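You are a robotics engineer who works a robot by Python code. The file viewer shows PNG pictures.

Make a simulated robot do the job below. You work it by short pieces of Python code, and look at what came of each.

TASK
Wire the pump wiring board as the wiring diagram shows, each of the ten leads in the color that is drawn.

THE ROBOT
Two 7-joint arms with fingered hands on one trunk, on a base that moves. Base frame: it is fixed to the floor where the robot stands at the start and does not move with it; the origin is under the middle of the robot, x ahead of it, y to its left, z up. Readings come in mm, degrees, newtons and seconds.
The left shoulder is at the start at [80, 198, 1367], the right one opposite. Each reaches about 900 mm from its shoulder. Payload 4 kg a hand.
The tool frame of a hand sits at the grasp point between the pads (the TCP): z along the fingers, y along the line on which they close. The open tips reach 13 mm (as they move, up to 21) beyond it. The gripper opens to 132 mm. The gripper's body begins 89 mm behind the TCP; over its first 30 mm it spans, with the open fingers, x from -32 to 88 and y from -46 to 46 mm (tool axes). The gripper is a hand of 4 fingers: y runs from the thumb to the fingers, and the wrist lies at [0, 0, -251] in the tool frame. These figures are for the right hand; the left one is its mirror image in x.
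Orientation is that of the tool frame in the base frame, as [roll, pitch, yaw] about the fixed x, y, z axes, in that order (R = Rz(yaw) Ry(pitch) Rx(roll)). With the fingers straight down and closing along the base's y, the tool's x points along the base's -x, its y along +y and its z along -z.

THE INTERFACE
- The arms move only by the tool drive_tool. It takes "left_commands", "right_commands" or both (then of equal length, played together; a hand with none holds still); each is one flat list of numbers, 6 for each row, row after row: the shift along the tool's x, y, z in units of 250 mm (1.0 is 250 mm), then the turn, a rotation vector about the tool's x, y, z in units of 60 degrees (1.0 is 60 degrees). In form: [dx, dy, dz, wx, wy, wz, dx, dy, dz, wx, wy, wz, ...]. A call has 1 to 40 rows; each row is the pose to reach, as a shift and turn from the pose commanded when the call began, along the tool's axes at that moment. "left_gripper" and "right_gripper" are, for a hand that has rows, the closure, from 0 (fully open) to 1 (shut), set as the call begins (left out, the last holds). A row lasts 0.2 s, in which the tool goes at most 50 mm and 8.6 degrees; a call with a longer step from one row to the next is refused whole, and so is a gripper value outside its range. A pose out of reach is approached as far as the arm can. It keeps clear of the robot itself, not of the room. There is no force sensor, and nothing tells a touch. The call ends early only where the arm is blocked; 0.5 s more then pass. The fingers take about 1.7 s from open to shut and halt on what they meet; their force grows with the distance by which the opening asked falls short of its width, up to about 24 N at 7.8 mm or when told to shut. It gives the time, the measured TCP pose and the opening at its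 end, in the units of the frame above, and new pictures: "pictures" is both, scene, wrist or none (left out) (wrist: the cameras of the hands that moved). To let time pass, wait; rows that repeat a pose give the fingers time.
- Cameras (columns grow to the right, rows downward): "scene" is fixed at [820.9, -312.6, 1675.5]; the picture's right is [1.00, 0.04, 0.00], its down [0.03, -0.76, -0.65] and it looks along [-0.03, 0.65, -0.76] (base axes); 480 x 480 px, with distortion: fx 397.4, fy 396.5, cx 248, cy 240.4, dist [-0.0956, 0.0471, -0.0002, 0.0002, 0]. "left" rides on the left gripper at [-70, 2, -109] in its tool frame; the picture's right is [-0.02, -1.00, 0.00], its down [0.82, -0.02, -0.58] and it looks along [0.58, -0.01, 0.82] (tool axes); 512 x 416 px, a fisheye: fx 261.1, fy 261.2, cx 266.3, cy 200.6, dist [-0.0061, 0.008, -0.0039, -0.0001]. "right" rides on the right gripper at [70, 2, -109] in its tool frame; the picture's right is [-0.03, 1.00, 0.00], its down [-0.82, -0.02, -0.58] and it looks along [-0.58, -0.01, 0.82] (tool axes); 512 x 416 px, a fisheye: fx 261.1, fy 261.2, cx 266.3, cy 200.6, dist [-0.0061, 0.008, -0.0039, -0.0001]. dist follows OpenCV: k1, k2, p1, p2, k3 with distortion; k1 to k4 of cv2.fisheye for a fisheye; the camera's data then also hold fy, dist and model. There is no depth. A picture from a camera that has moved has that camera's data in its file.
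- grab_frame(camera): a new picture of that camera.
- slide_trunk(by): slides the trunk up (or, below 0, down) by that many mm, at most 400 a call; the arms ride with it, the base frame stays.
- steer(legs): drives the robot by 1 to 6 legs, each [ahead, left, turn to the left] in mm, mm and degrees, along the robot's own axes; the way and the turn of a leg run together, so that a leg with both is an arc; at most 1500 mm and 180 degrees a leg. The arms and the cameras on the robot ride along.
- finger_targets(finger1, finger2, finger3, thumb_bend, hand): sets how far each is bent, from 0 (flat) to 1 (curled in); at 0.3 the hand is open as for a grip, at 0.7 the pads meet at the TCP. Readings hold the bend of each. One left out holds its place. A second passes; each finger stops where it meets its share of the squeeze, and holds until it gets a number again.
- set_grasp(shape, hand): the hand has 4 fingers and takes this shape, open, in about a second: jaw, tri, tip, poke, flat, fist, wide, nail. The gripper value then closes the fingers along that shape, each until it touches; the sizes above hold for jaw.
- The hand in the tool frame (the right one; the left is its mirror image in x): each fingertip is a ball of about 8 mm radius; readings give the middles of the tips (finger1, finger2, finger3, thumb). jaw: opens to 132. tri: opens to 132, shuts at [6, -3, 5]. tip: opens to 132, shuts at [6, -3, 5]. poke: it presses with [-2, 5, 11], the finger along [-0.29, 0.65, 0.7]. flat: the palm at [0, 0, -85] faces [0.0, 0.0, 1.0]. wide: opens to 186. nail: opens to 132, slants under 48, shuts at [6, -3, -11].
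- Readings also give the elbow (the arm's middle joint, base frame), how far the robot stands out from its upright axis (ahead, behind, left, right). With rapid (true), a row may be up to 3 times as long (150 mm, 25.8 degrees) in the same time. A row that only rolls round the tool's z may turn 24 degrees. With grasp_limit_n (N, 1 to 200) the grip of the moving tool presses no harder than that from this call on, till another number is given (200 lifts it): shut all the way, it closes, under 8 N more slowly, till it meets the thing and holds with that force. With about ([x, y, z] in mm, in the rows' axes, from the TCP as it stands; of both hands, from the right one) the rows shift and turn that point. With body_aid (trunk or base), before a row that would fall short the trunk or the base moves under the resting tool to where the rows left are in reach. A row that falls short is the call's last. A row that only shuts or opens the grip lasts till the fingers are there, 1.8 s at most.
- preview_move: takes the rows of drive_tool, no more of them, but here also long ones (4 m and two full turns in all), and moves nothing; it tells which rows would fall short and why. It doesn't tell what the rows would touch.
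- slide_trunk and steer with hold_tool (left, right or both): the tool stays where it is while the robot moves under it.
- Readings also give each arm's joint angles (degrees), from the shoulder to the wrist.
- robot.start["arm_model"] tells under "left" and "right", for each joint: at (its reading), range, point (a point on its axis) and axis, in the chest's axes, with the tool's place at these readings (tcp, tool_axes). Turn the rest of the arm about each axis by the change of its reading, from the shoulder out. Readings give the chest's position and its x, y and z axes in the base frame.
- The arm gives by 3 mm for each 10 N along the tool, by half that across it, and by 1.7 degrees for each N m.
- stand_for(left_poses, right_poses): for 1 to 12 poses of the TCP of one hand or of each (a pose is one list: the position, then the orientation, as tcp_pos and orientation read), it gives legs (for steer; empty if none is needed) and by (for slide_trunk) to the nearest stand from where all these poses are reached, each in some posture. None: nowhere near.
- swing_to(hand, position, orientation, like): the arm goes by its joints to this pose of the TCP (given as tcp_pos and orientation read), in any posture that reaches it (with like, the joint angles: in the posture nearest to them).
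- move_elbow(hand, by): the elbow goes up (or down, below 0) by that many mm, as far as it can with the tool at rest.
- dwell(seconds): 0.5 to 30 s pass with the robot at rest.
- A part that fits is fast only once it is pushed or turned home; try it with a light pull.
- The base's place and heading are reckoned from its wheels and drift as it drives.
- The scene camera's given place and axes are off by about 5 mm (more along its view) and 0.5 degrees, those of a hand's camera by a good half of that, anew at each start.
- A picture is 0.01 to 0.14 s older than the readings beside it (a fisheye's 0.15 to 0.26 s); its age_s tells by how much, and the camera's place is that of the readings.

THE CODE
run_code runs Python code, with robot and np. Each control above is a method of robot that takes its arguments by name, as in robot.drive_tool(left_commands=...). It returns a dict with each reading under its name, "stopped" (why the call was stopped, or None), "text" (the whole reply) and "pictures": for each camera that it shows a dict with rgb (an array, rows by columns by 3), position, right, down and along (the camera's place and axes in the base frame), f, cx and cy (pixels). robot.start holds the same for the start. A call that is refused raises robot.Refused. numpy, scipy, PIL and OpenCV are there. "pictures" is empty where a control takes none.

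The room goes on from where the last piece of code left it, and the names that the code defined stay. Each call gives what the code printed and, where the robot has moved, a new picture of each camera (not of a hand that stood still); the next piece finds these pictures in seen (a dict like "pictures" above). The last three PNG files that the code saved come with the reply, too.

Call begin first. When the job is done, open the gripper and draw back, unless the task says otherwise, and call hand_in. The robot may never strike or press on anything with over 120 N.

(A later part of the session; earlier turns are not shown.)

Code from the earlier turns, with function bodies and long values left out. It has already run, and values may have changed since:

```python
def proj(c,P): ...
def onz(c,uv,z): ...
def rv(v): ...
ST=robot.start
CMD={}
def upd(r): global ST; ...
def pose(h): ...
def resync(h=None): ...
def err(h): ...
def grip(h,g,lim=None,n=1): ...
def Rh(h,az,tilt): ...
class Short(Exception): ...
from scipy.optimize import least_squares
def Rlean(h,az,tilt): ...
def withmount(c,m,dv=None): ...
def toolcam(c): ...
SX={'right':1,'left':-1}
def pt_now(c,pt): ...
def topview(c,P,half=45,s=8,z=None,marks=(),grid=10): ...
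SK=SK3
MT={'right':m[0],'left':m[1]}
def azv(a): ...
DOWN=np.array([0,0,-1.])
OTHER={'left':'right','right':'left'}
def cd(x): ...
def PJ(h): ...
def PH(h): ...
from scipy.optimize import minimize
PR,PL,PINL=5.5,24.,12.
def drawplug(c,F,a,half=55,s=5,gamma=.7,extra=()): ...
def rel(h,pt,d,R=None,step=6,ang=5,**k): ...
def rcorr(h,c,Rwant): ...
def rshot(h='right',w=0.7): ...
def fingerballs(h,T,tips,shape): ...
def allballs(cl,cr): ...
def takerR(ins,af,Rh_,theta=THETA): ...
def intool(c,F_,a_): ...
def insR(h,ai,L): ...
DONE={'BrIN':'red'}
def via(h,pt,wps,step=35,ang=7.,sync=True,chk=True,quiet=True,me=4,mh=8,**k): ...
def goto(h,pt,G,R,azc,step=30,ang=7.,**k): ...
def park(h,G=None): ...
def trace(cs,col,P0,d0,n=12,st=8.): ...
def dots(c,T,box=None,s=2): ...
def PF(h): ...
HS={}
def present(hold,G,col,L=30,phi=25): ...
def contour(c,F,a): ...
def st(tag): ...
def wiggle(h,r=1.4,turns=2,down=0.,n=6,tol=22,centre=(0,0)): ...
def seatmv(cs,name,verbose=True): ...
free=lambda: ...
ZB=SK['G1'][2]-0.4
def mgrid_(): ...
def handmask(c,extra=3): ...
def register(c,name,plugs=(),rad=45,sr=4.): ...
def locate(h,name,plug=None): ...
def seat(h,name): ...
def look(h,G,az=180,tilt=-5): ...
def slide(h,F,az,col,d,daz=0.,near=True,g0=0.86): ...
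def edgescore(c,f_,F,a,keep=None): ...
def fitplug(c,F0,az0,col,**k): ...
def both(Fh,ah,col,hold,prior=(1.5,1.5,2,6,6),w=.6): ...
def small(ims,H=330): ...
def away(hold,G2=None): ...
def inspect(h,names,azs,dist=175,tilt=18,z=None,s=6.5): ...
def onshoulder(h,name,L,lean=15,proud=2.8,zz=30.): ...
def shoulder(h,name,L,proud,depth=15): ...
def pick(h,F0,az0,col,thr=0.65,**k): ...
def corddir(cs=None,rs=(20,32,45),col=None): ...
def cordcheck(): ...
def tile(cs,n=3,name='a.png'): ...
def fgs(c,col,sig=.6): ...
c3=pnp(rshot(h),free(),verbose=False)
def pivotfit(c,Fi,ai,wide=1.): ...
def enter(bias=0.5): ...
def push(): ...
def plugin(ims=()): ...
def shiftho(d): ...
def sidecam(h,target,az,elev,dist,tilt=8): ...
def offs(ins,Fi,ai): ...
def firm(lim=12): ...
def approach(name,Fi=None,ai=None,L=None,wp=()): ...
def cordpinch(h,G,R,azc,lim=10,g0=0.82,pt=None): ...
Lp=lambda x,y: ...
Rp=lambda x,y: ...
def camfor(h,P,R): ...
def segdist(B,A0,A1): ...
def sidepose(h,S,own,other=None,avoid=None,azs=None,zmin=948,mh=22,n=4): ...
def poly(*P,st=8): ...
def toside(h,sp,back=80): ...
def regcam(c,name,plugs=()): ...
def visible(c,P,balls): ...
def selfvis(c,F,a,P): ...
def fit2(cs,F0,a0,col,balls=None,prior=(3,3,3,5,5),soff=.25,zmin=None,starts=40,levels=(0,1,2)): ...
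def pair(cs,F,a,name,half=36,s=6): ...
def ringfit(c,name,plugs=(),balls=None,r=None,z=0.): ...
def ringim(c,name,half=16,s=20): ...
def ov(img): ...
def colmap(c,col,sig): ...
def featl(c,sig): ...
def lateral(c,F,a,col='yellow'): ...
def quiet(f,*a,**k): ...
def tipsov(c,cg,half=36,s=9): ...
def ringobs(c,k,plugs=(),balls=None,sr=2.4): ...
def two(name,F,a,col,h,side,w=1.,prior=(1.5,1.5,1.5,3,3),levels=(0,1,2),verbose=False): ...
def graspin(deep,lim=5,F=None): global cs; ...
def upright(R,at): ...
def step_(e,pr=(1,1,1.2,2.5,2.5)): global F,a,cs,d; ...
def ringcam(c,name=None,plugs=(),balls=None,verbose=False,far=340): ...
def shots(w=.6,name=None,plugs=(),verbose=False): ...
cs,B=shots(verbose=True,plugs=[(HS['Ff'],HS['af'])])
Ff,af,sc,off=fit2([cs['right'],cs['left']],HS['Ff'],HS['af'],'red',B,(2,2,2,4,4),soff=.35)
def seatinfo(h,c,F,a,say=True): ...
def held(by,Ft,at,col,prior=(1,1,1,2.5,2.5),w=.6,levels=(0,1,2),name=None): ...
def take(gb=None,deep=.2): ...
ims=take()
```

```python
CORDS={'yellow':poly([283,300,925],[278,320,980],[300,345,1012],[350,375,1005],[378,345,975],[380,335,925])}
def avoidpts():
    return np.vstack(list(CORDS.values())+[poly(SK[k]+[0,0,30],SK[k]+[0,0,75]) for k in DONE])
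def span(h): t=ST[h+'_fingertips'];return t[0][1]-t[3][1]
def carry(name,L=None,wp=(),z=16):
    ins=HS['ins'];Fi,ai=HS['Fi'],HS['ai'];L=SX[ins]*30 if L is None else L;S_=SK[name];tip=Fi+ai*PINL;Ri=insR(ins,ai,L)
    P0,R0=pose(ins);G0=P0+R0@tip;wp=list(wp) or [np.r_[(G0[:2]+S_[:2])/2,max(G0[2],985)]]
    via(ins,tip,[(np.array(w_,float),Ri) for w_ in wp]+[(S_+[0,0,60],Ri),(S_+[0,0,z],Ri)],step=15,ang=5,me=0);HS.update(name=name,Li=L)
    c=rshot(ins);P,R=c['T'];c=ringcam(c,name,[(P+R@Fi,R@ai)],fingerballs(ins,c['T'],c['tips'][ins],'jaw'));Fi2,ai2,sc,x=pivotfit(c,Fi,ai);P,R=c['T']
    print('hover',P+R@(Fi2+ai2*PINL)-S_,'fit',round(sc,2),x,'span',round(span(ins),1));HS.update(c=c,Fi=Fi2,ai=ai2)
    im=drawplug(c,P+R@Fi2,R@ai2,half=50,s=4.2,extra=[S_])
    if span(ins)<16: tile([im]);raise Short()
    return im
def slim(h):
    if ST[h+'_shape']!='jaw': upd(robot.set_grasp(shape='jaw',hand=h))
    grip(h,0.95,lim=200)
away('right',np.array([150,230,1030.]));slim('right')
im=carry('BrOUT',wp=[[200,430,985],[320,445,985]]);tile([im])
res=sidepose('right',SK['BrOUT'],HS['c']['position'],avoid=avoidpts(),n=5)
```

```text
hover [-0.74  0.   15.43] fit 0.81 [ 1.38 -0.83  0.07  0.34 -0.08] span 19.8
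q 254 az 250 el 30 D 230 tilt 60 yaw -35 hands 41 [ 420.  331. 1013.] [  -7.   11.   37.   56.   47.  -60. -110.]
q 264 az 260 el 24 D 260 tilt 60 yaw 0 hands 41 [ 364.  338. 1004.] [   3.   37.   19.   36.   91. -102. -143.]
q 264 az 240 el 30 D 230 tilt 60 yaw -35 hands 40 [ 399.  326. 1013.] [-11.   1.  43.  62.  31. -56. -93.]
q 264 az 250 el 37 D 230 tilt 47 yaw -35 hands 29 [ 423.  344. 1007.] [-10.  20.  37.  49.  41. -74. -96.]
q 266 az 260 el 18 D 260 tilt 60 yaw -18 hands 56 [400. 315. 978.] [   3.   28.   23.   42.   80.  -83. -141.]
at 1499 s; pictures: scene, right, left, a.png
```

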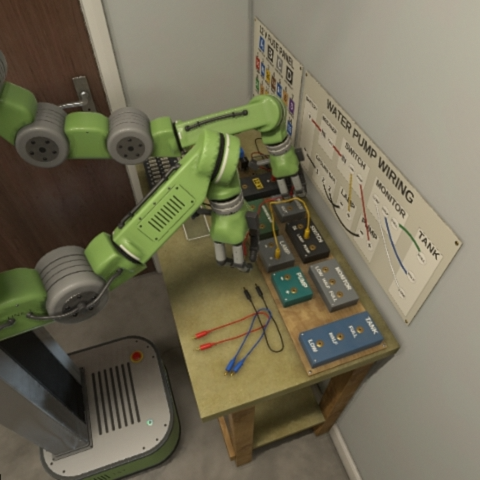

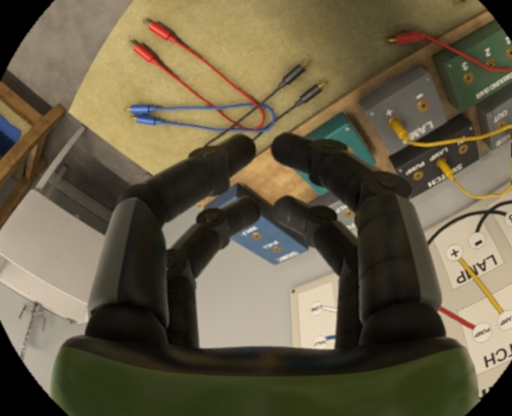

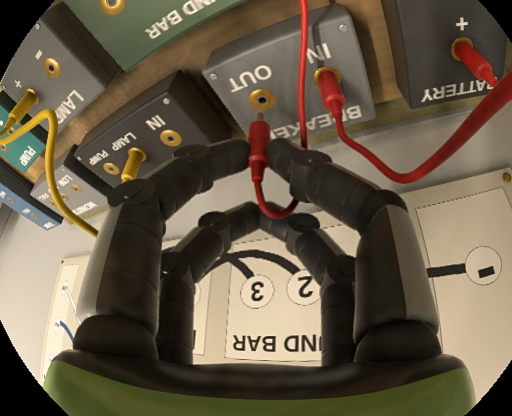

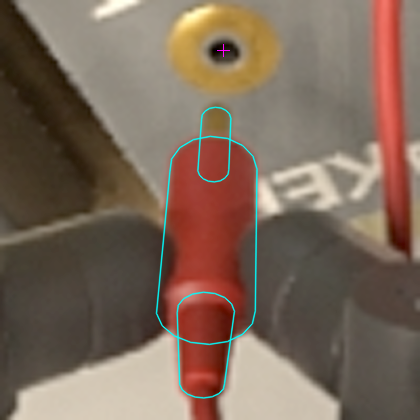

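```python
toside('right',res[0])
def meas(side=True,inhole=False,w=.6):
    ins,name,col,Fi,ai=[HS[k] for k in('ins','name','col','Fi','ai')];S=SK[name];P,R=pose(ins)
    if side: cs,B=shots(w,name,[(P+R@Fi,R@ai)])
    else: c=rshot(ins,w);B=fingerballs(ins,c['T'],c['tips'][ins],'jaw');cs={ins:ringcam(c,name,[(P+R@Fi,R@ai)],B)}
    c=cs[ins];P,R=c['T'];F1,a1,sc,x=pivot2(c,Fi,ai,col,S if inhole else None);F,a=P+R@F1,R@a1;d1=F+a*PINL-S;d=d1
    if side and not inhole:
        F,a,s2,off=fit2([c,cs[OTHER[ins]]],F,a,col,B,(.8,.8,.8,2,2),zmin=S[2]+.5,levels=(1,2));d=F+a*PINL-S;F1,a1=intool(c,F,a)
    HS.update(Fi=F1,ai=a1,c=c,cs=cs,d=d,F=F,a=a,sc=sc)
    print(' tip',d.round(1),('own',d1.round(1)) if side and not inhole else '','tilt',np.degrees(a[:2]).round(1),'err',err(ins)[0].round(1),'fit %.2f'%sc,'n',[k['reg'][1] for k in cs.values()],end=' ');seatinfo(ins,c,F,a);return d,a
def edgescore2(c,I,F,a,col,W=None,dd=1.):
    P,N,Wt=contour(c,F,a);m=len(P);U=proj(c,np.r_[P,P+N*.3]);uv=U[:m];nn=U[m:]-uv;nn/=np.linalg.norm(nn,axis=1)[:,None];pin=(P-F)@a>.5
    q=np.r_[uv+nn*dd,uv-nn*dd];i0=np.clip(np.floor(q).astype(int),0,[510,414]);fr=(q-i0)[:,:,None];u_,v_=i0.T
    g=(I[v_,u_]*(1-fr[:,0])+I[v_,u_+1]*fr[:,0])*(1-fr[:,1])+(I[v_+1,u_]*(1-fr[:,0])+I[v_+1,u_+1]*fr[:,0])*fr[:,1];d=g[m:]-g[:m]
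    un_=np.sqrt(np.linalg.norm(d[:,:4],axis=1)+.02);sg=np.sqrt(np.clip(d[:,4],0,None)+.05);return (np.where(pin,un_,1.1*sg+.35*un_)*(Wt if W is None else W)).sum()
def pivot2(c,Fi,ai,col,hole=None,wide=1.):
    "own-camera refit in the tool frame: the plug mostly pivots about the pads, or slips along its axis when pushed"
    h=c['hand'];tc=toolcam(c);C=Fi-ai*((Fi-PJ(h))@ai);s0=(Fi-C)@ai;ex=np.cross([0,1.,0],ai);ex/=np.linalg.norm(ex);P,R=c['T']
    pr=np.array([3,2.5,.6,.25 if hole is None else .9,.2 if hole is None else .4])*wide
    def un(x):
        a=rv(np.radians(x[0])*np.array([0,1.,0]))@rv(np.radians(x[1])*ex)@ai;return C+[0,x[2],0]+ex*x[4]+a*(s0+x[3]),a
    Pc,_,Wt=contour(tc,Fi,ai);W=Wt*selfvis(tc,Fi,ai,Pc)*((Pc@R.T+P)[:,2]>ZB+1.);x=np.zeros(5);rng=np.random.default_rng(2)
    for sig,dd in((1.,1.5),(.55,1.)):
        I=np.concatenate([featl(c,sig),colmap(c,col,sig)[...,None]],-1)
        def cost(x):
            F,a=un(x);t=-1.5*edgescore2(tc,I,F,a,col,W,dd)+.5*np.sum((x/pr)**2)
            if hole is not None: q=R.T@(hole-P)-F;q=q-a*(q@a);t+=.5*(q@q)/.3**2
            return t
        if sig==1.: x=min([x]+[rng.normal(size=5)*pr for _ in range(60)],key=cost)
        for st in(.5,.2): x=minimize(cost,x,method='Nelder-Mead',options=dict(initial_simplex=np.r_[[x],x+np.diag(pr*st)],xatol=.02,fatol=1e-3,maxfev=220)).x
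    F,a=un(x);return F,a,edgescore2(tc,I,F,a,col,W)/W.sum(),x
def snapim(half=40,s=4.5,h=None):
    c=HS['cs'][h or HS['ins']];return drawplug(c,HS['F'],HS['a'],half=half,s=s,extra=[SK[HS['name']]])
def enter(side=True):
    ins=HS['ins'];tip=lambda:HS['Fi']+HS['ai']*PINL;ims=[];d,a=meas(side)
    rel(ins,tip(),np.array([0,0,5])-d,rcorr(ins,HS['c'],upright(HS['c']['T'][1],HS['ai'])),step=3);d,a=meas(side)
    for it in range(4):
        e=np.array([0,0,1.5])-d
        if it and np.linalg.norm(e[:2])<.7 and abs(e[2])<1: break
        rel(ins,tip(),e*(.9 if it==0 else .65),step=1.5);d,a=meas(side)
    ims.append(snapim());z0=CMD[ins][0][2]-d[2]+err(ins)[0][2];ok=False
    for it in range(14):
        r=np.linalg.norm(d[:2]);cz=CMD[ins][0][2]-z0
        if d[2]<-2.6 and r<1.3: ok=True;break
        if a[2]>-cd(7) or r>4 or span(ins)<16 or cz<-8: break
        if d[2]>0.2 and cz>-1.5: e=np.r_[-d[:2]*.5,-min(d[2]+.5,1.6)]
        elif r>(.7 if d[2]>-1.5 else 1.1): e=np.r_[-d[:2]*.5,0]
        else: e=np.r_[-d[:2]*.3,-1.3]
        rel(ins,tip(),e,step=.6,tol=20);d,a=meas(side)
    ims.append(snapim());HS['good']=ok
    if side: ims.append(snapim(30,6,OTHER[ins]))
    return ims
ims=enter();tile(ims,3);print(HS['good'])
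```

```text
tip [-1.5  0.4 15.7] ('own', array([-1.1,  0.2, 15.2])) tilt [-1.2 -0.1] err [-1.7  1.3 -0.7] fit 0.76 n [9, 1] span 19.8 offset 0.3 from front 18.3 axis [-0.38 -0.01  0.92]
 tip [ 0.6 -0.7  4.8] ('own', array([ 0.8, -0.8,  4.6])) tilt [ 0.  -0.2] err [-1.   0.4 -1.2] fit 0.71 n [8, 1] span 19.8 offset 0.4 from front 18.2 axis [-0.38 -0.01  0.92]
 tip [-1.8  1.1  1.5] ('own', array([-1.9,  1.1,  1.6])) tilt [-2.6  1.9] err [-0.5  1.3 -0.9] fit 0.72 n [8, 1] span 19.8 offset 0.3 from front 18.3 axis [-0.43 -0.02  0.9 ]
 tip [-2.   0.8  1.6] ('own', array([-2. ,  0.8,  1.6])) tilt [-4.8  3.1] err [-0.7  0.3 -0.9] fit 0.72 n [7, 1] span 19.8 offset 0.3 from front 18.3 axis [-0.47 -0.02  0.88]
 tip [-1.6  1.1  1.7] ('own', array([-1.9,  1.2,  1.7])) tilt [-8.   4.6] err [-1.   1.7 -0.2] fit 0.69 n [7, 1] span 19.8 offset -0.6 from front 18.4 axis [-0.53 -0.02  0.85]
 tip [ 2.7 -1.9  1.4] ('own', array([ 1.6, -1. ,  1.4])) tilt [-0.8  0.1] err [-1.2  1.4 -2.1] fit 0.69 n [7, 1] span 19.8 offset 0.2 from front 18.4 axis [-0.4  -0.    0.92]
 tip [ 2.4 -1.4  0.3] ('own', array([ 2.5, -1.4,  0.1])) tilt [-0.4 -0.1] err [ 1.1 -0.1  0. ] fit 0.70 n [7, 1] span 19.8 offset 0.3 from front 18.3 axis [-0.39 -0.    0.92]
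 tip [ 1.4 -0.6 -0.4] ('own', array([ 1.5, -0.6, -0.5])) tilt [-1.1  0.1] err [ 0.8  0.8 -0.8] fit 0.72 n [7, 1] span 19.8 offset 0.3 from front 18.2 axis [-0.4  -0.    0.92]
 tip [ 0.1 -1.  -0.4] ('own', array([ 0.1, -0.9, -0.5])) tilt [-0.6  0. ] err [ 0.5  0.2 -0.8] fit 0.70 n [7, 1] span 19.8 offset 0.5 from front 18.2 axis [-0.39 -0.    0.92]
 tip [ 0.3  0.6 -0.2] ('own', array([ 0.2,  0.6, -0.2])) tilt [ 0.2 -0.4] err [-1.   0.9  0.2] fit 0.69 n [7, 1] span 19.8 offset 0.5 from front 18.2 axis [-0.38 -0.    0.93]
 tip [-0.1  0.3 -1.1] ('own', array([-0. ,  0.3, -1.2])) tilt [ 0.2 -0.6] err [ 0.  1. -0.] fit 0.68 n [7, 1] span 19.8 offset 0.5 from front 18.1 axis [-0.38 -0.    0.93]
 tip [-0.2  0.2 -1.8] ('own', array([-0. ,  0.2, -2.1])) tilt [-1.  -0.7] err [ 0.2  0.4 -0.4] fit 0.72 n [7, 1] span 19.8 offset 0.7 from front 17.9 axis [-0.39  0.01  0.92]
 tip [-0.1  0.  -2.4] ('own', array([ 0.1, -0. , -2.5])) tilt [-0.4 -0.3] err [-0.   0.6  0.4] fit 0.74 n [7, 1] span 19.8 offset 0.8 from front 17.8 axis [-0.39 -0.    0.92]
 tip [-0.3  0.  -3.3] ('own', array([-0.1, -0. , -3.4])) tilt [-1.5 -0.4] err [0.6 0.5 1.2] fit 0.72 n [7, 1] span 19.8 offset 0.7 from front 17.8 axis [-0.4   0.01  0.92]
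True
at 1530 s; pictures: scene, right, left, a.png
```

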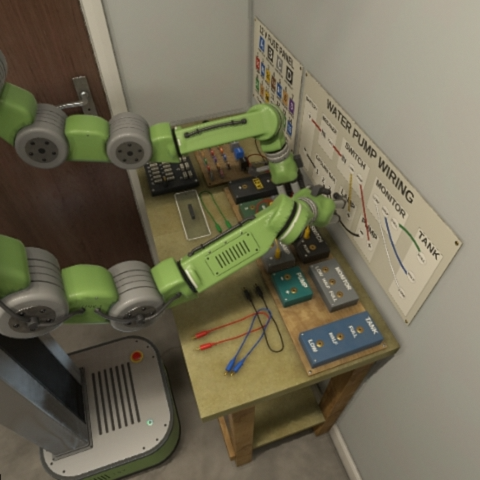

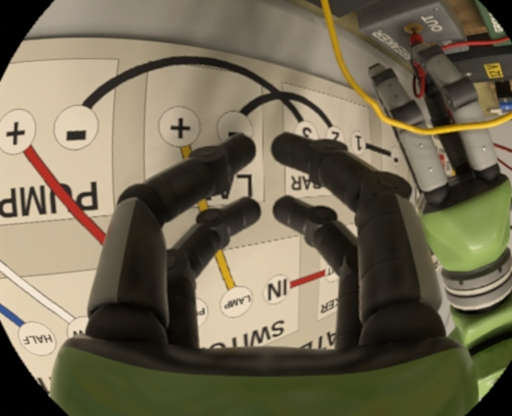

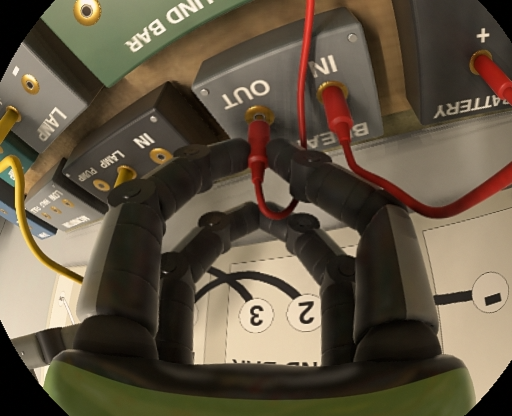

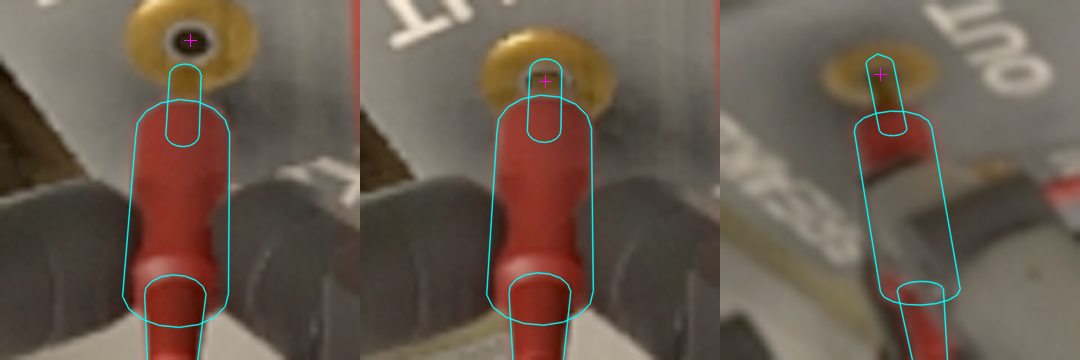

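```python
def pivot2(c,Fi,ai,col,hole=None,wide=1.):
    "own-camera refit in the tool frame: the plug mostly pivots about the pads, or slips along its axis when pushed"
    h=c['hand'];tc=toolcam(c);C=Fi-ai*((Fi-PJ(h))@ai);s0=(Fi-C)@ai;ex=np.cross([0,1.,0],ai);ex/=np.linalg.norm(ex);P,R=c['T']
    pr=np.array([2,2,.6,.25 if hole is None else .9,.2 if hole is None else .4])*wide
    def un(x):
        a=rv(np.radians(x[0])*np.array([0,1.,0]))@rv(np.radians(x[1])*ex)@ai;return C+[0,x[2],0]+ex*x[4]+a*(s0+x[3]),a
    Pc,Nc,Wt=contour(tc,Fi,ai);Pw=Pc@R.T+P;W=Wt*selfvis(tc,Fi,ai,Pc)*(Pw[:,2]>ZB+1.);x=np.zeros(5);rng=np.random.default_rng(2)
    G=onz(c,proj(c,Pw),891.5);near=np.min(np.linalg.norm(G[:,None,:2]-np.array(list(SK.values()))[None,:,:2],axis=2),1)<10.5;pin=(Pc-Fi)@ai>.5
    W=W*np.where(near&pin,np.where(Nc@ai>.2,0,.4),1)
    for sig,dd in((1.,1.5),(.55,1.)):
        I=np.concatenate([featl(c,sig),colmap(c,col,sig)[...,None]],-1)
        def cost(x):
            F,a=un(x);t=-1.5*edgescore2(tc,I,F,a,col,W,dd)+.5*np.sum((x/pr)**2)
            if hole is not None: q=R.T@(hole-P)-F;q=q-a*(q@a);t+=.5*(q@q)/.3**2
            return t
        if sig==1.: x=min([x]+[rng.normal(size=5)*pr for _ in range(60)],key=cost)
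        for st in(.5,.2): x=minimize(cost,x,method='Nelder-Mead',options=dict(initial_simplex=np.r_[[x],x+np.diag(pr*st)],xatol=.02,fatol=1e-3,maxfev=220)).x
    F,a=un(x);return F,a,edgescore2(tc,I,F,a,col,W)/W.sum(),x
def seatown(h,name,col):
    S=SK[name];c=rshot(h,.6);B=fingerballs(h,c['T'],c['tips'][h],c['shape'][h]);c=ringcam(c,name,[(S,DOWN)],B)
    F,a,sc,_=fit2([c],S+[0,0,1.2],DOWN,col,B,(.2,.2,2.5,1.5,1.5),zmin=S[2]+.5);print(name,'proud %.1f'%(F-S)[2],'tilt',np.degrees(a[:2]).round(1),sc,c['reg'][1]);return c,(F-S)[2]
def push(maxdef=13):
    ins,name,col=HS['ins'],HS['name'],HS['col'];tip=lambda:HS['Fi']+HS['ai']*PINL;d,a=HS['d'],HS['a'];home=0
    for it in range(22):
        rel(ins,tip(),np.r_[a[:2]*9,-2.0 if d[2]>-10.7 else -1.5],step=.8,tol=26);d,a=meas(False,True);e=err(ins)[0][2]
        if d[2]<-10.9: home+=1
        if home>=2 or e>maxdef or a[2]>-cd(8) or (HS['Fi']-PJ(ins))@HS['ai']<10.5 or span(ins)<15: break
    im=snapim();DONE[name]=col;rel(ins,tip(),[0,0,np.clip(e-1,0,16)],step=2,tol=26);grip(ins,0.86,lim=200)
    c,p=seatown(ins,name,col);HS['proud']=p;return [im,drawplug(c,SK[name],DOWN,half=40,s=4.5)]
ims=push();tile(ims,2)
```

```text
tip [-0.1  0.  -5.3]  tilt [-0.4  0.1] err [-0.8  0.9  2.5] fit 0.74 n [7] span 19.8 offset 0.6 from front 17.9 axis [-0.39 -0.    0.92]
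 tip [-0.1 -0.  -5.8]  tilt [-1.6 -0.3] err [-0.8 -0.1  2.8] fit 0.75 n [7] span 19.8 offset 0.6 from front 17.8 axis [-0.4   0.01  0.91]
 tip [-0.2 -0.  -6.6]  tilt [-2.2 -0.3] err [1.1 0.3 3.4] fit 0.73 n [7] span 19.8 offset 0.6 from front 17.5 axis [-0.41  0.02  0.91]
 tip [-0.1 -0.1 -7. ]  tilt [-0.2 -0.6] err [0.4 0.5 6. ] fit 0.75 n [7] span 19.8 offset 0.3 from front 17.5 axis [-0.38  0.01  0.92]
 tip [ 0.  -0.1 -7.6]  tilt [ 0.1 -0.4] err [1.  0.2 7.3] fit 0.72 n [7] span 19.8 offset 0.3 from front 17.3 axis [-0.38  0.    0.92]
 tip [ -0.    0.  -11.2]  tilt [-0.4  0.5] err [0.1 0.3 4.9] fit 0.72 n [7] span 19.8 offset 0.4 from front 17.4 axis [-0.39 -0.01  0.92]
 tip [ -0.1   0.1 -11.8]  tilt [-0.8  0.4] err [0.4 0.6 5. ] fit 0.74 n [7] span 19.8 offset 0.4 from front 17.5 axis [-0.4  -0.    0.92]
BrOUT proud 0.3 tilt [-0.3 -0.9] [0.93] 6
at 1543 s; pictures: scene, left, a.png
```

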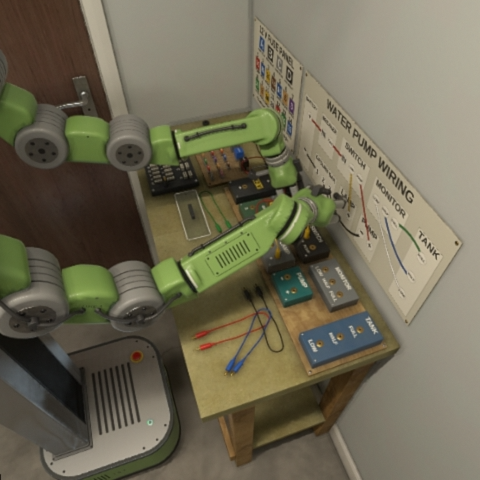

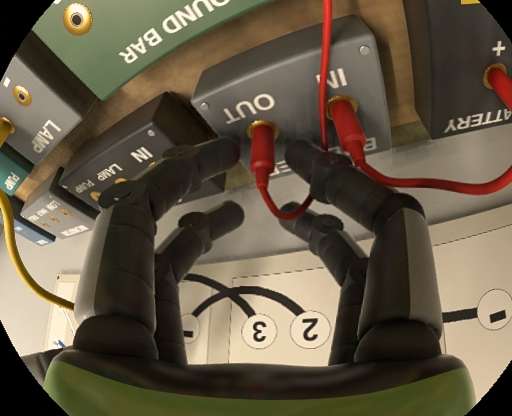

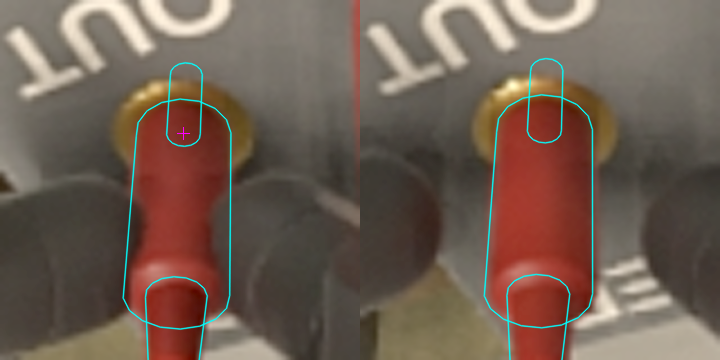

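```python
def leave(up=130,g1=.76):
    ins=HS['ins'];z=CMD[ins][1][:,2];grip(ins,g1,lim=200);rel(ins,PJ(ins),-z*30,step=8);grip(ins,0.62,lim=200);rel(ins,PJ(ins),-z*(up-30),step=10)
resync('right');rel('right',PJ('right'),-CMD['right'][1][:,2]*90+[0,0,10],step=15)
print(seatown('left','BrIN','red')[1])
leave();c=look('right',[150,300,1010],150);park('left');tile([topview(c,[200,370],130,4.5)])
```

```text
BrIN proud 0.4 tilt [ 0.2 -2.8] [0.97] 6
0.3601615411059811
at 1559 s; pictures: scene, right, left, a.png
```

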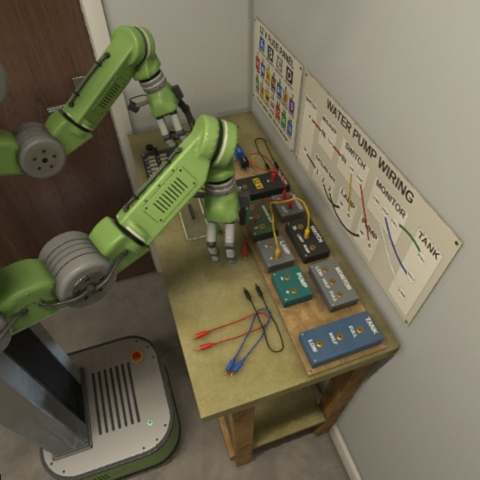

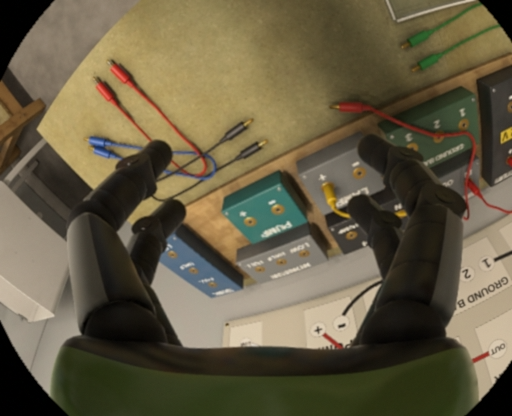

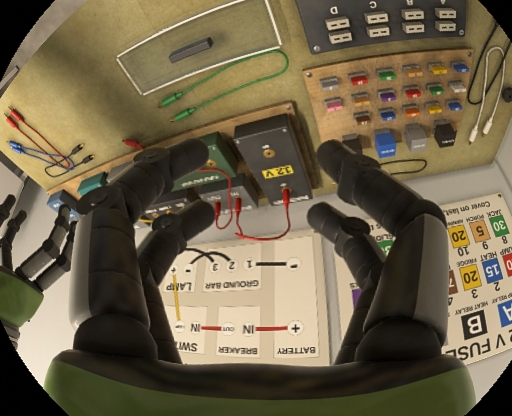

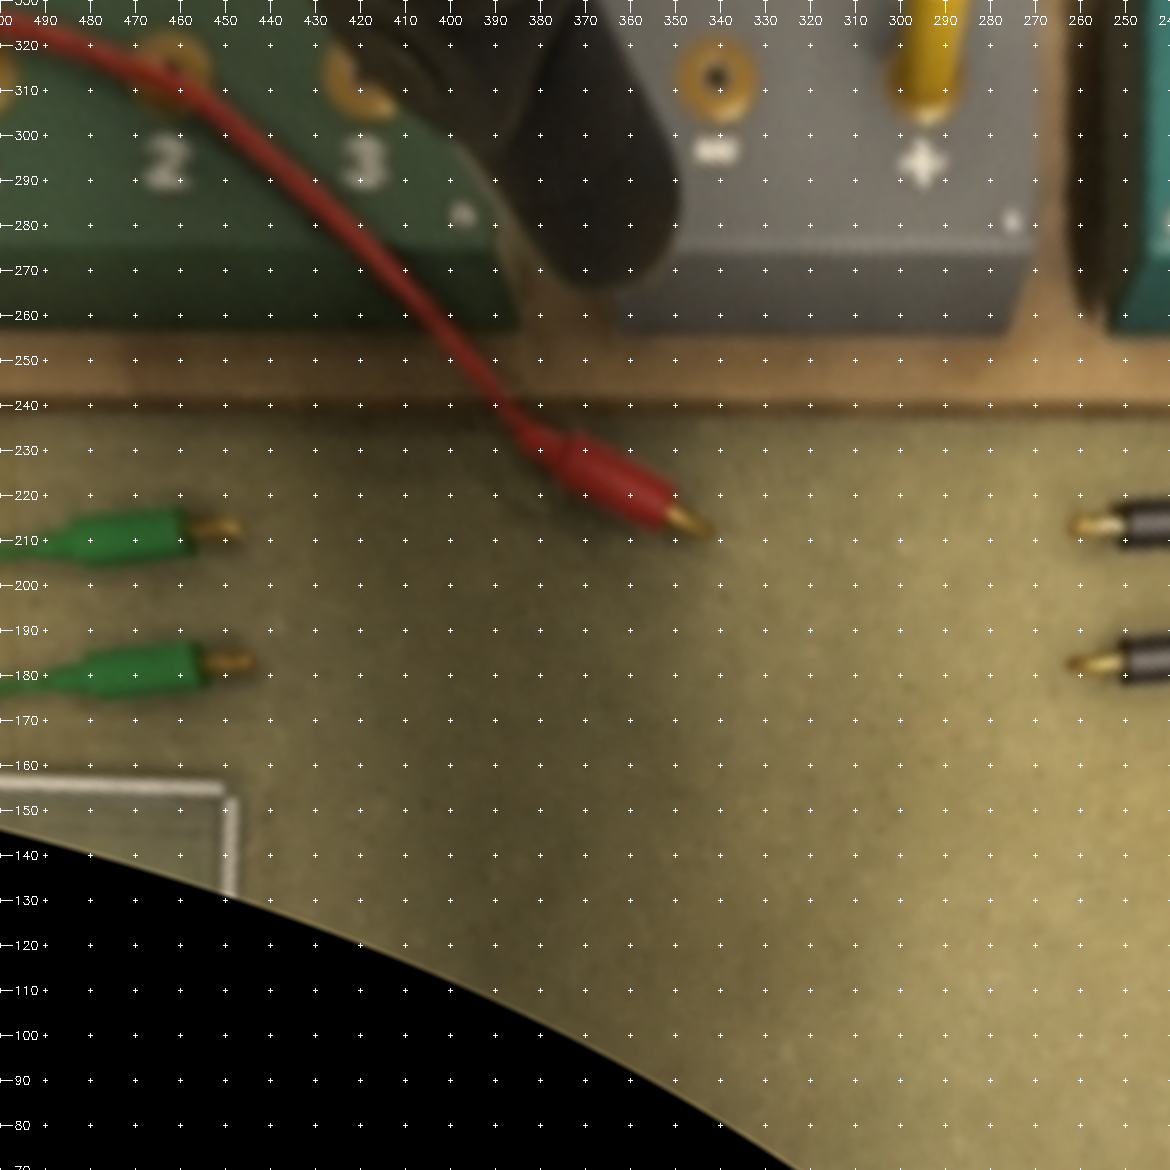

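```python
c1=ringcam(c);goto('right',PJ('right'),[215,400,1000],Rh('right',95,-5),95);c2=ringcam(rshot('right'))
F,az,sc=fitplug(c2,np.array([217,352.]),-117,'red');J=F-azv(az)*34;print(F,az,sc)
T=trace([c1,c2],'red',J,-azv(az)+[.3,0,.4],n=22,st=8.);print(T.round(0));tile([dots(k,T,s=3) for k in(c1,c2)],2)
```

```text
[215.3  351.1  857.35] -115.33191044442368 0.866959158762222
[[230. 382. 857.]
 [236. 385. 862.]
 [241. 390. 866.]
 [245. 395. 870.]
 [249. 400. 875.]
 [253. 405. 879.]
 [257. 411. 883.]
 [261. 416. 887.]
 [265. 422. 892.]
 [268. 428. 896.]
 [272. 434. 900.]
 [275. 441. 903.]
 [277. 448. 905.]
 [279. 456. 906.]
 [283. 463. 904.]
 [286. 470. 902.]
 [290. 476. 898.]
 [294. 483. 896.]
 [298. 486. 890.]
 [302. 487. 883.]
 [305. 488. 876.]
 [309. 488. 869.]
 [314. 489. 862.]]
at 1563 s; pictures: scene, right, a.png
```

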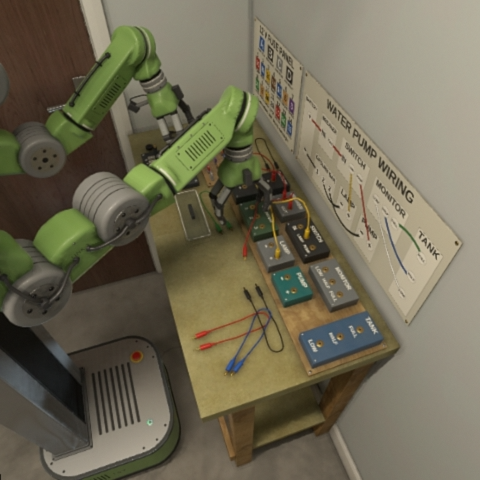

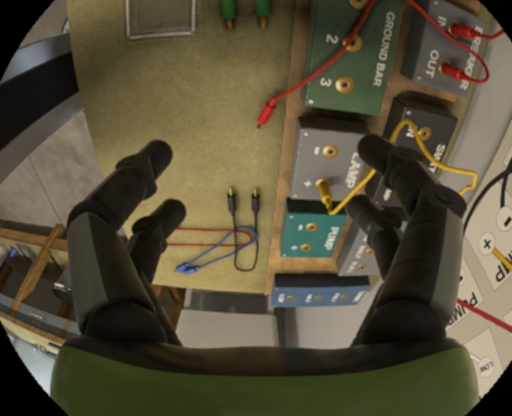

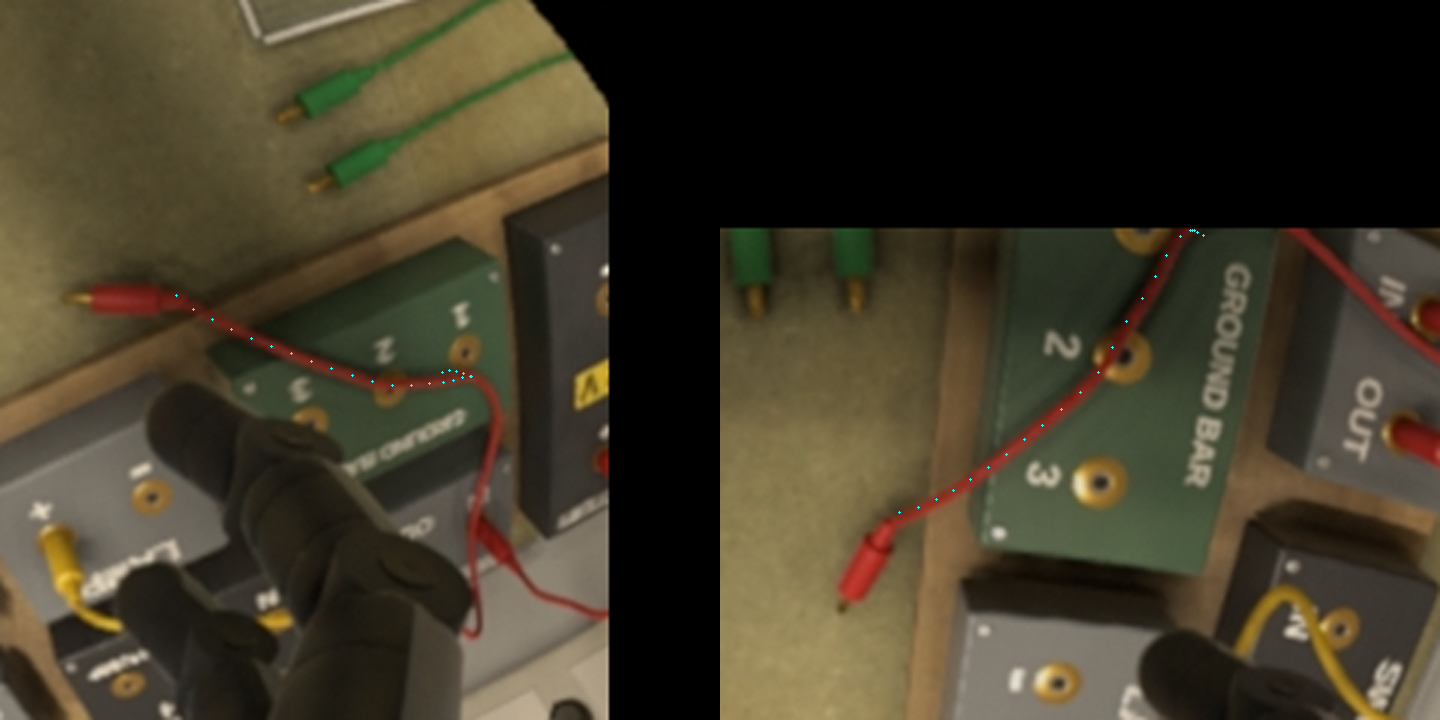

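```python
c=cordpinch('right',[276,444.5,903.5],Rlean('right',250,15),70,g0=.84)
via('right',PJ('right'),[([270,442,925],None),([185,425,925],Rlean('right',255,15)),([180,425,895],None)],step=10,me=0)
c2=rshot('right');grip('right',.75,lim=200);rel('right',PJ('right'),[0,0,60],step=12);c3=look('right',[165,360,985],100)
tile([c,c2,topview(c3,[180,360],90,2.8)],3)
```

```text
PREVIEW right 4 right hand would fall short: row 4 (row 4: the arm is stretched; short by 9.0 mm and 2.0 degrees; the last pose is in reach with the trunk moved by -100.0 mm; with body_aid the robot looks for a place from which the rows are in reach)
Traceback (most recent call last):
  File "code171", line 1, in <module>
    c=cordpinch('right',[276,444.5,903.5],Rlean('right',250,15),70,g0=.84)
  File "code125", line 4, in cordpinch
    grip(h,g0,lim=200);goto(h,pt,G-R[:,2]*55,R,azc);via(h,pt,[(G-R[:,2]*12,R)],step=12,me=0)
                       ~~~~^^^^^^^^^^^^^^^^^^^^^^^^
  File "code61", line 44, in goto
    return via(h,pt,[(G0+(G-G0)*(i+1)/n,r) for i,r in enumerate(ys)]+[(G,R)],step,ang,**k)
  File "code61", line 27, in via
    if chk and not check(h,ps): raise Short()
                                ^^^^^^^^^^^^^
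Short
at 1565 s; pictures: scene, right
```

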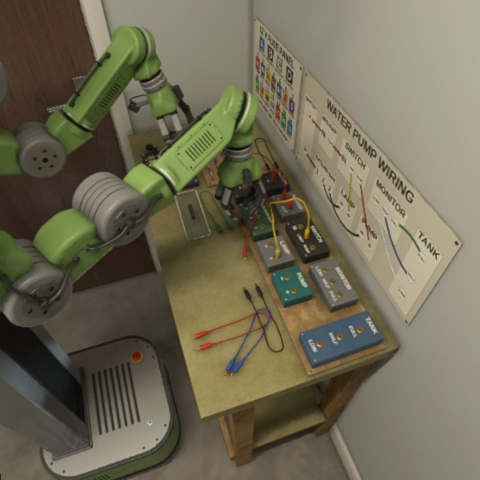

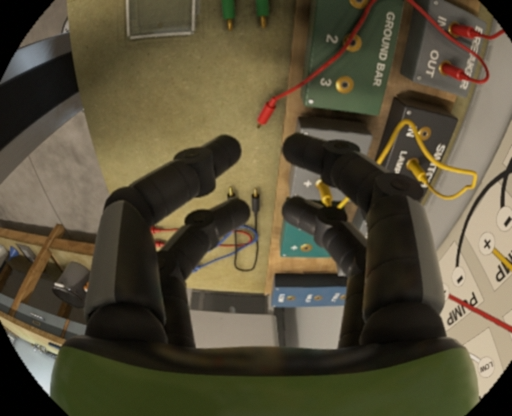

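```python
pf=PF('right');c=cordpinch('right',[276,444.5,903.5],Rh('right',70,15),70,g0=.84,pt=pf)
via('right',pf,[([270,442,925],None),([185,425,925],Rh('right',75,15)),([180,425,895],None)],step=10,me=0)
c2=rshot('right');grip('right',.75,lim=200);rel('right',pf,[0,0,60],step=12);c3=look('right',[165,360,985],100)
tile([c,c2,topview(c3,[180,360],90,2.8)],3)
```

```text
at [-1.54  1.04 -0.28]
span 10.9 9.8
at 1583 s; pictures: scene, right, a.png
```

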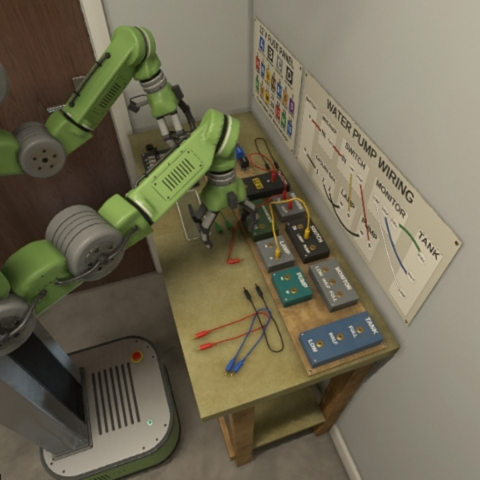

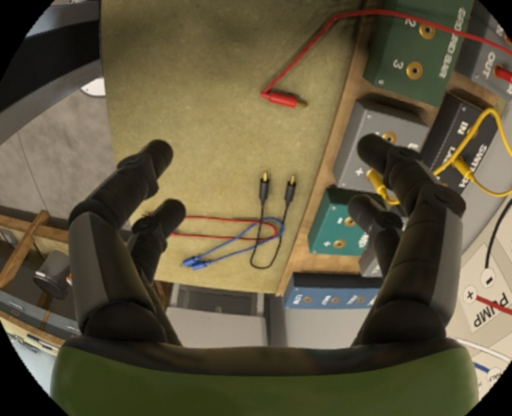

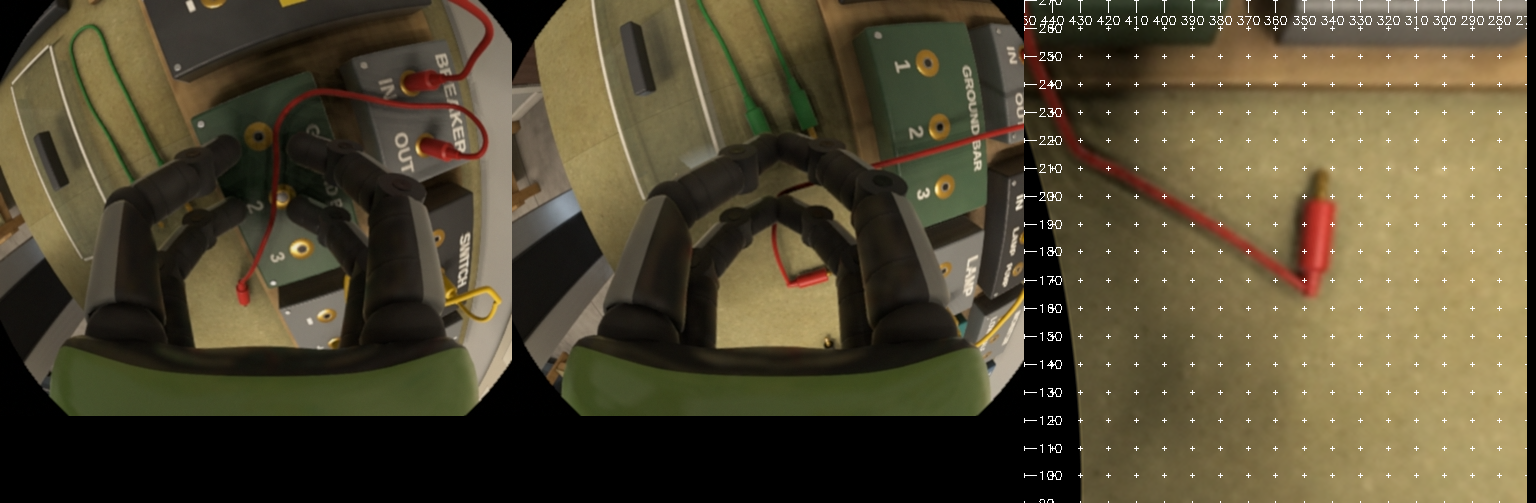

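```python
ims=pick('right',[198,344],-5,'red',back=7.,tau=13.);tile(ims,2)
```

```text
plug [197.32 344.45 857.35] -7.1 0.88
above [ 0.26  0.57 -1.06] down [ 0.7  -0.42 -1.1 ]
span 25.7 -> 23.5
at 1598 s; pictures: scene, right, a.png
```

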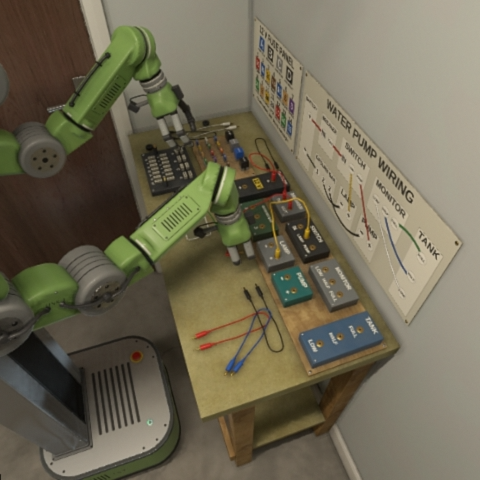

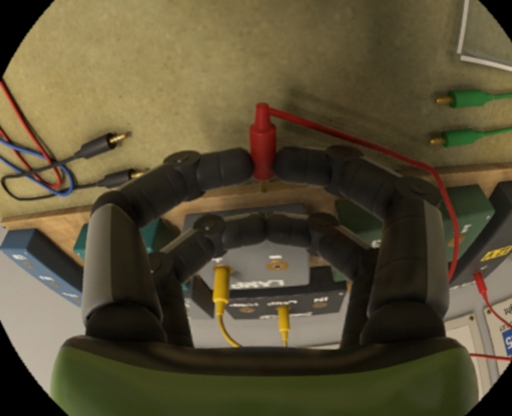

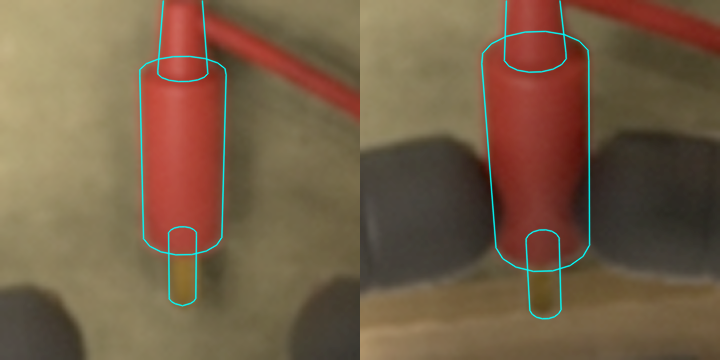

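```python
ims=present('right',[158,490,973],'red');tile(ims,2);cordcheck()
```

```text
held [0.87 0.93] [11.66 -0.44 -5.53] [-1.   -0.01  0.08]
cord [ 0.6   0.33 -0.73] in taker [ 0.21 -0.87  0.44] q 0.93 room 7.5
at 1611 s; pictures: scene, right, left, a.png
```

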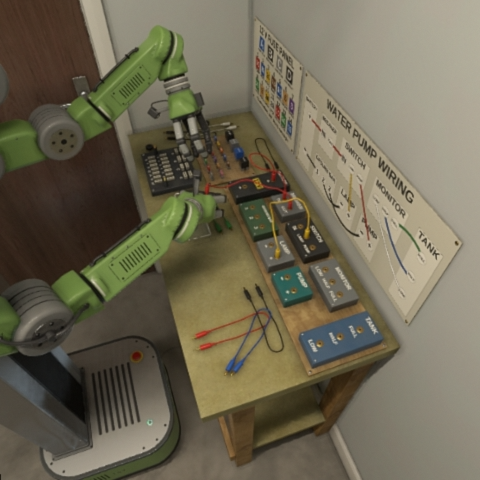

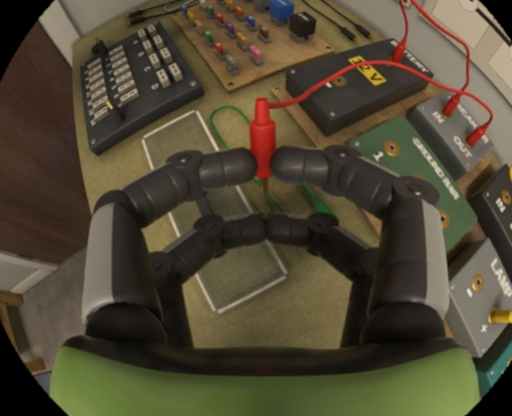

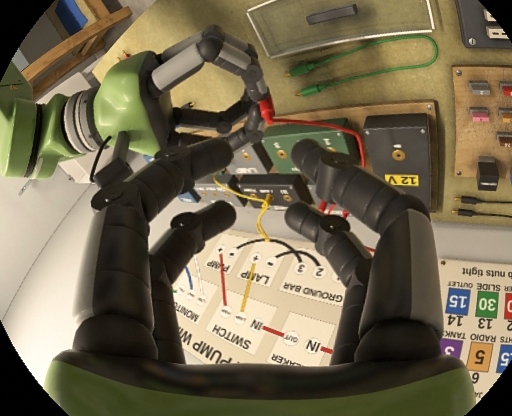

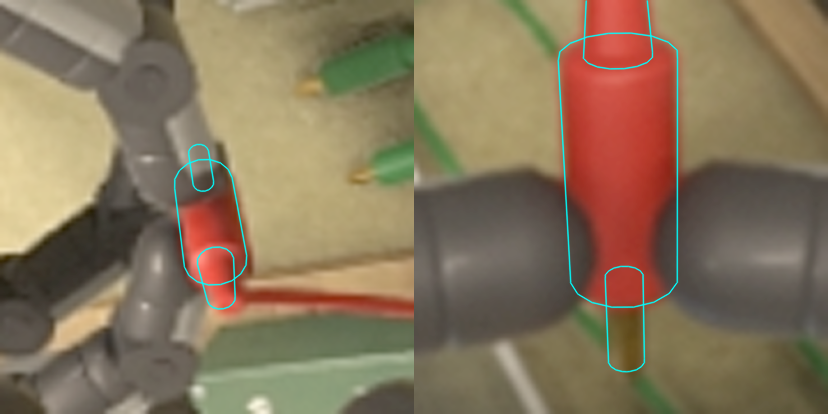

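```python
shiftho([0,45,0]);m_=cordcheck()
if m_>=9.5:
    ims=take();tile(ims,3)
```

```text
held [0.91 0.91] [11.48 -0.47 -5.46] [-1.   -0.01  0.06]
cord [ 0.76  0.13 -0.64] in taker [ 0.45 -0.75  0.49] q 0.91 room 9.8
  off -1.1 side 0.2 along 0.5 [0.57 0.91] [2, 2]
  off -1.6 side -0.6 along 0.8 [0.56 0.91] [1, 2]
  off -1.1 side 0.0 along 0.8 [0.56 0.88] [2, 2]
  off 0.1 side 0.3 along -0.7 [0.57 0.9 ] [2, 2]
span 19.5 offset 1.4 from front 17.1 axis [-0.36 -0.02  0.93]
[0.89 0.82]
at 1636 s; pictures: scene, right, left, a.png
```

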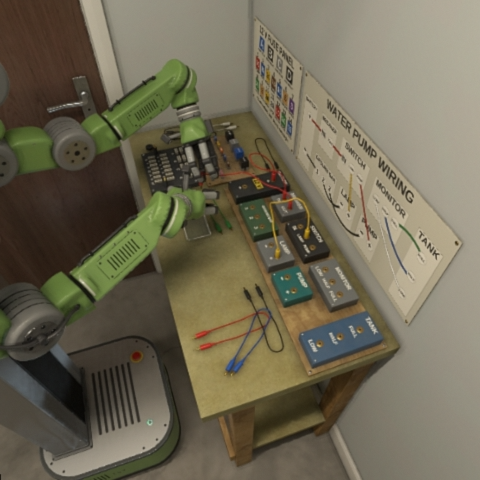

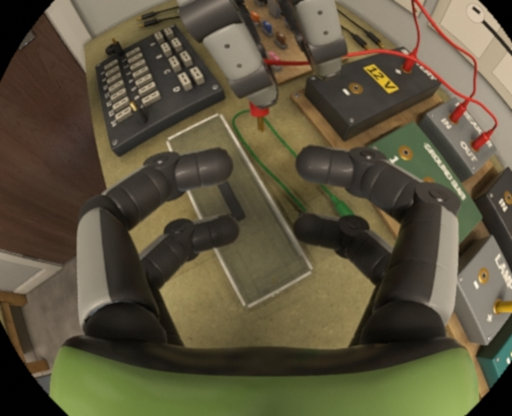

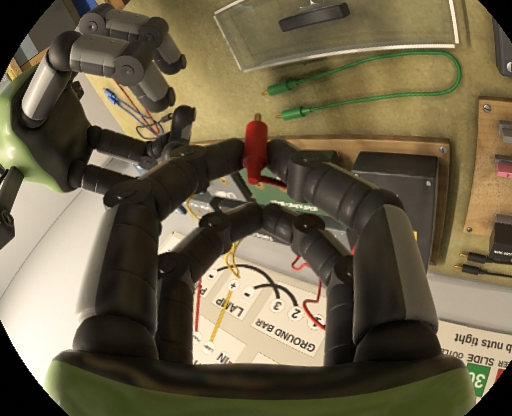

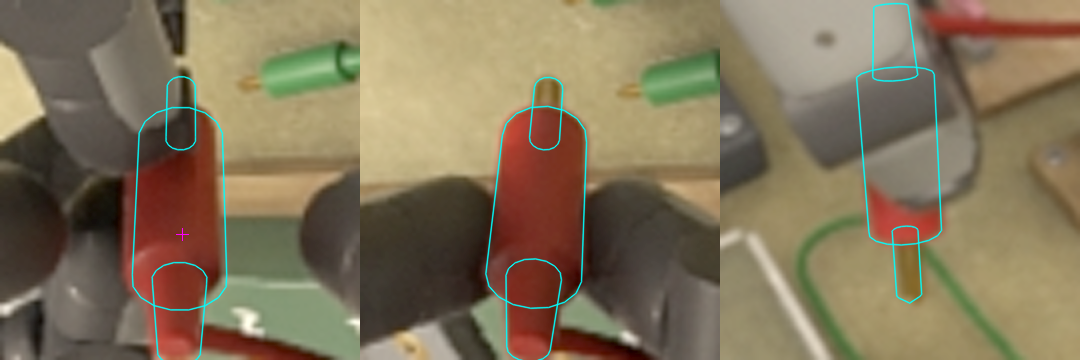

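```python
def regauge(d):
    hold,ins=HS['hold'],HS['ins'];d=np.array(d,float)
    for k in([ins,hold] if d[1]*SX[hold]>0 else [hold,ins]):
        P0,R0=pose(k);via(k,PJ(k),[(P0+R0@PJ(k)+d,None)],step=14,mh=0)
    cs,F,a,sc=held(ins,HS['Fi'],HS['ai'],HS['col'],(1.2,1.2,1.2,3,3));Fi,ai=seatinfo(ins,cs[ins],F,a);HS.update(Fi=Fi,ai=ai);print(sc,[k['reg'][1] for k in cs.values()])
    return [drawplug(cs[k],F,a,half=45,s=4) for k in(ins,hold)]
ims=regauge([25,-115,5]);tile(ims,2)
```

```text
span 19.7 offset 3.3 from front 15.7 axis [-0.38 -0.01  0.93]
[0.81 0.77] [3, 7]
at 1642 s; pictures: scene, right, left, a.png
```

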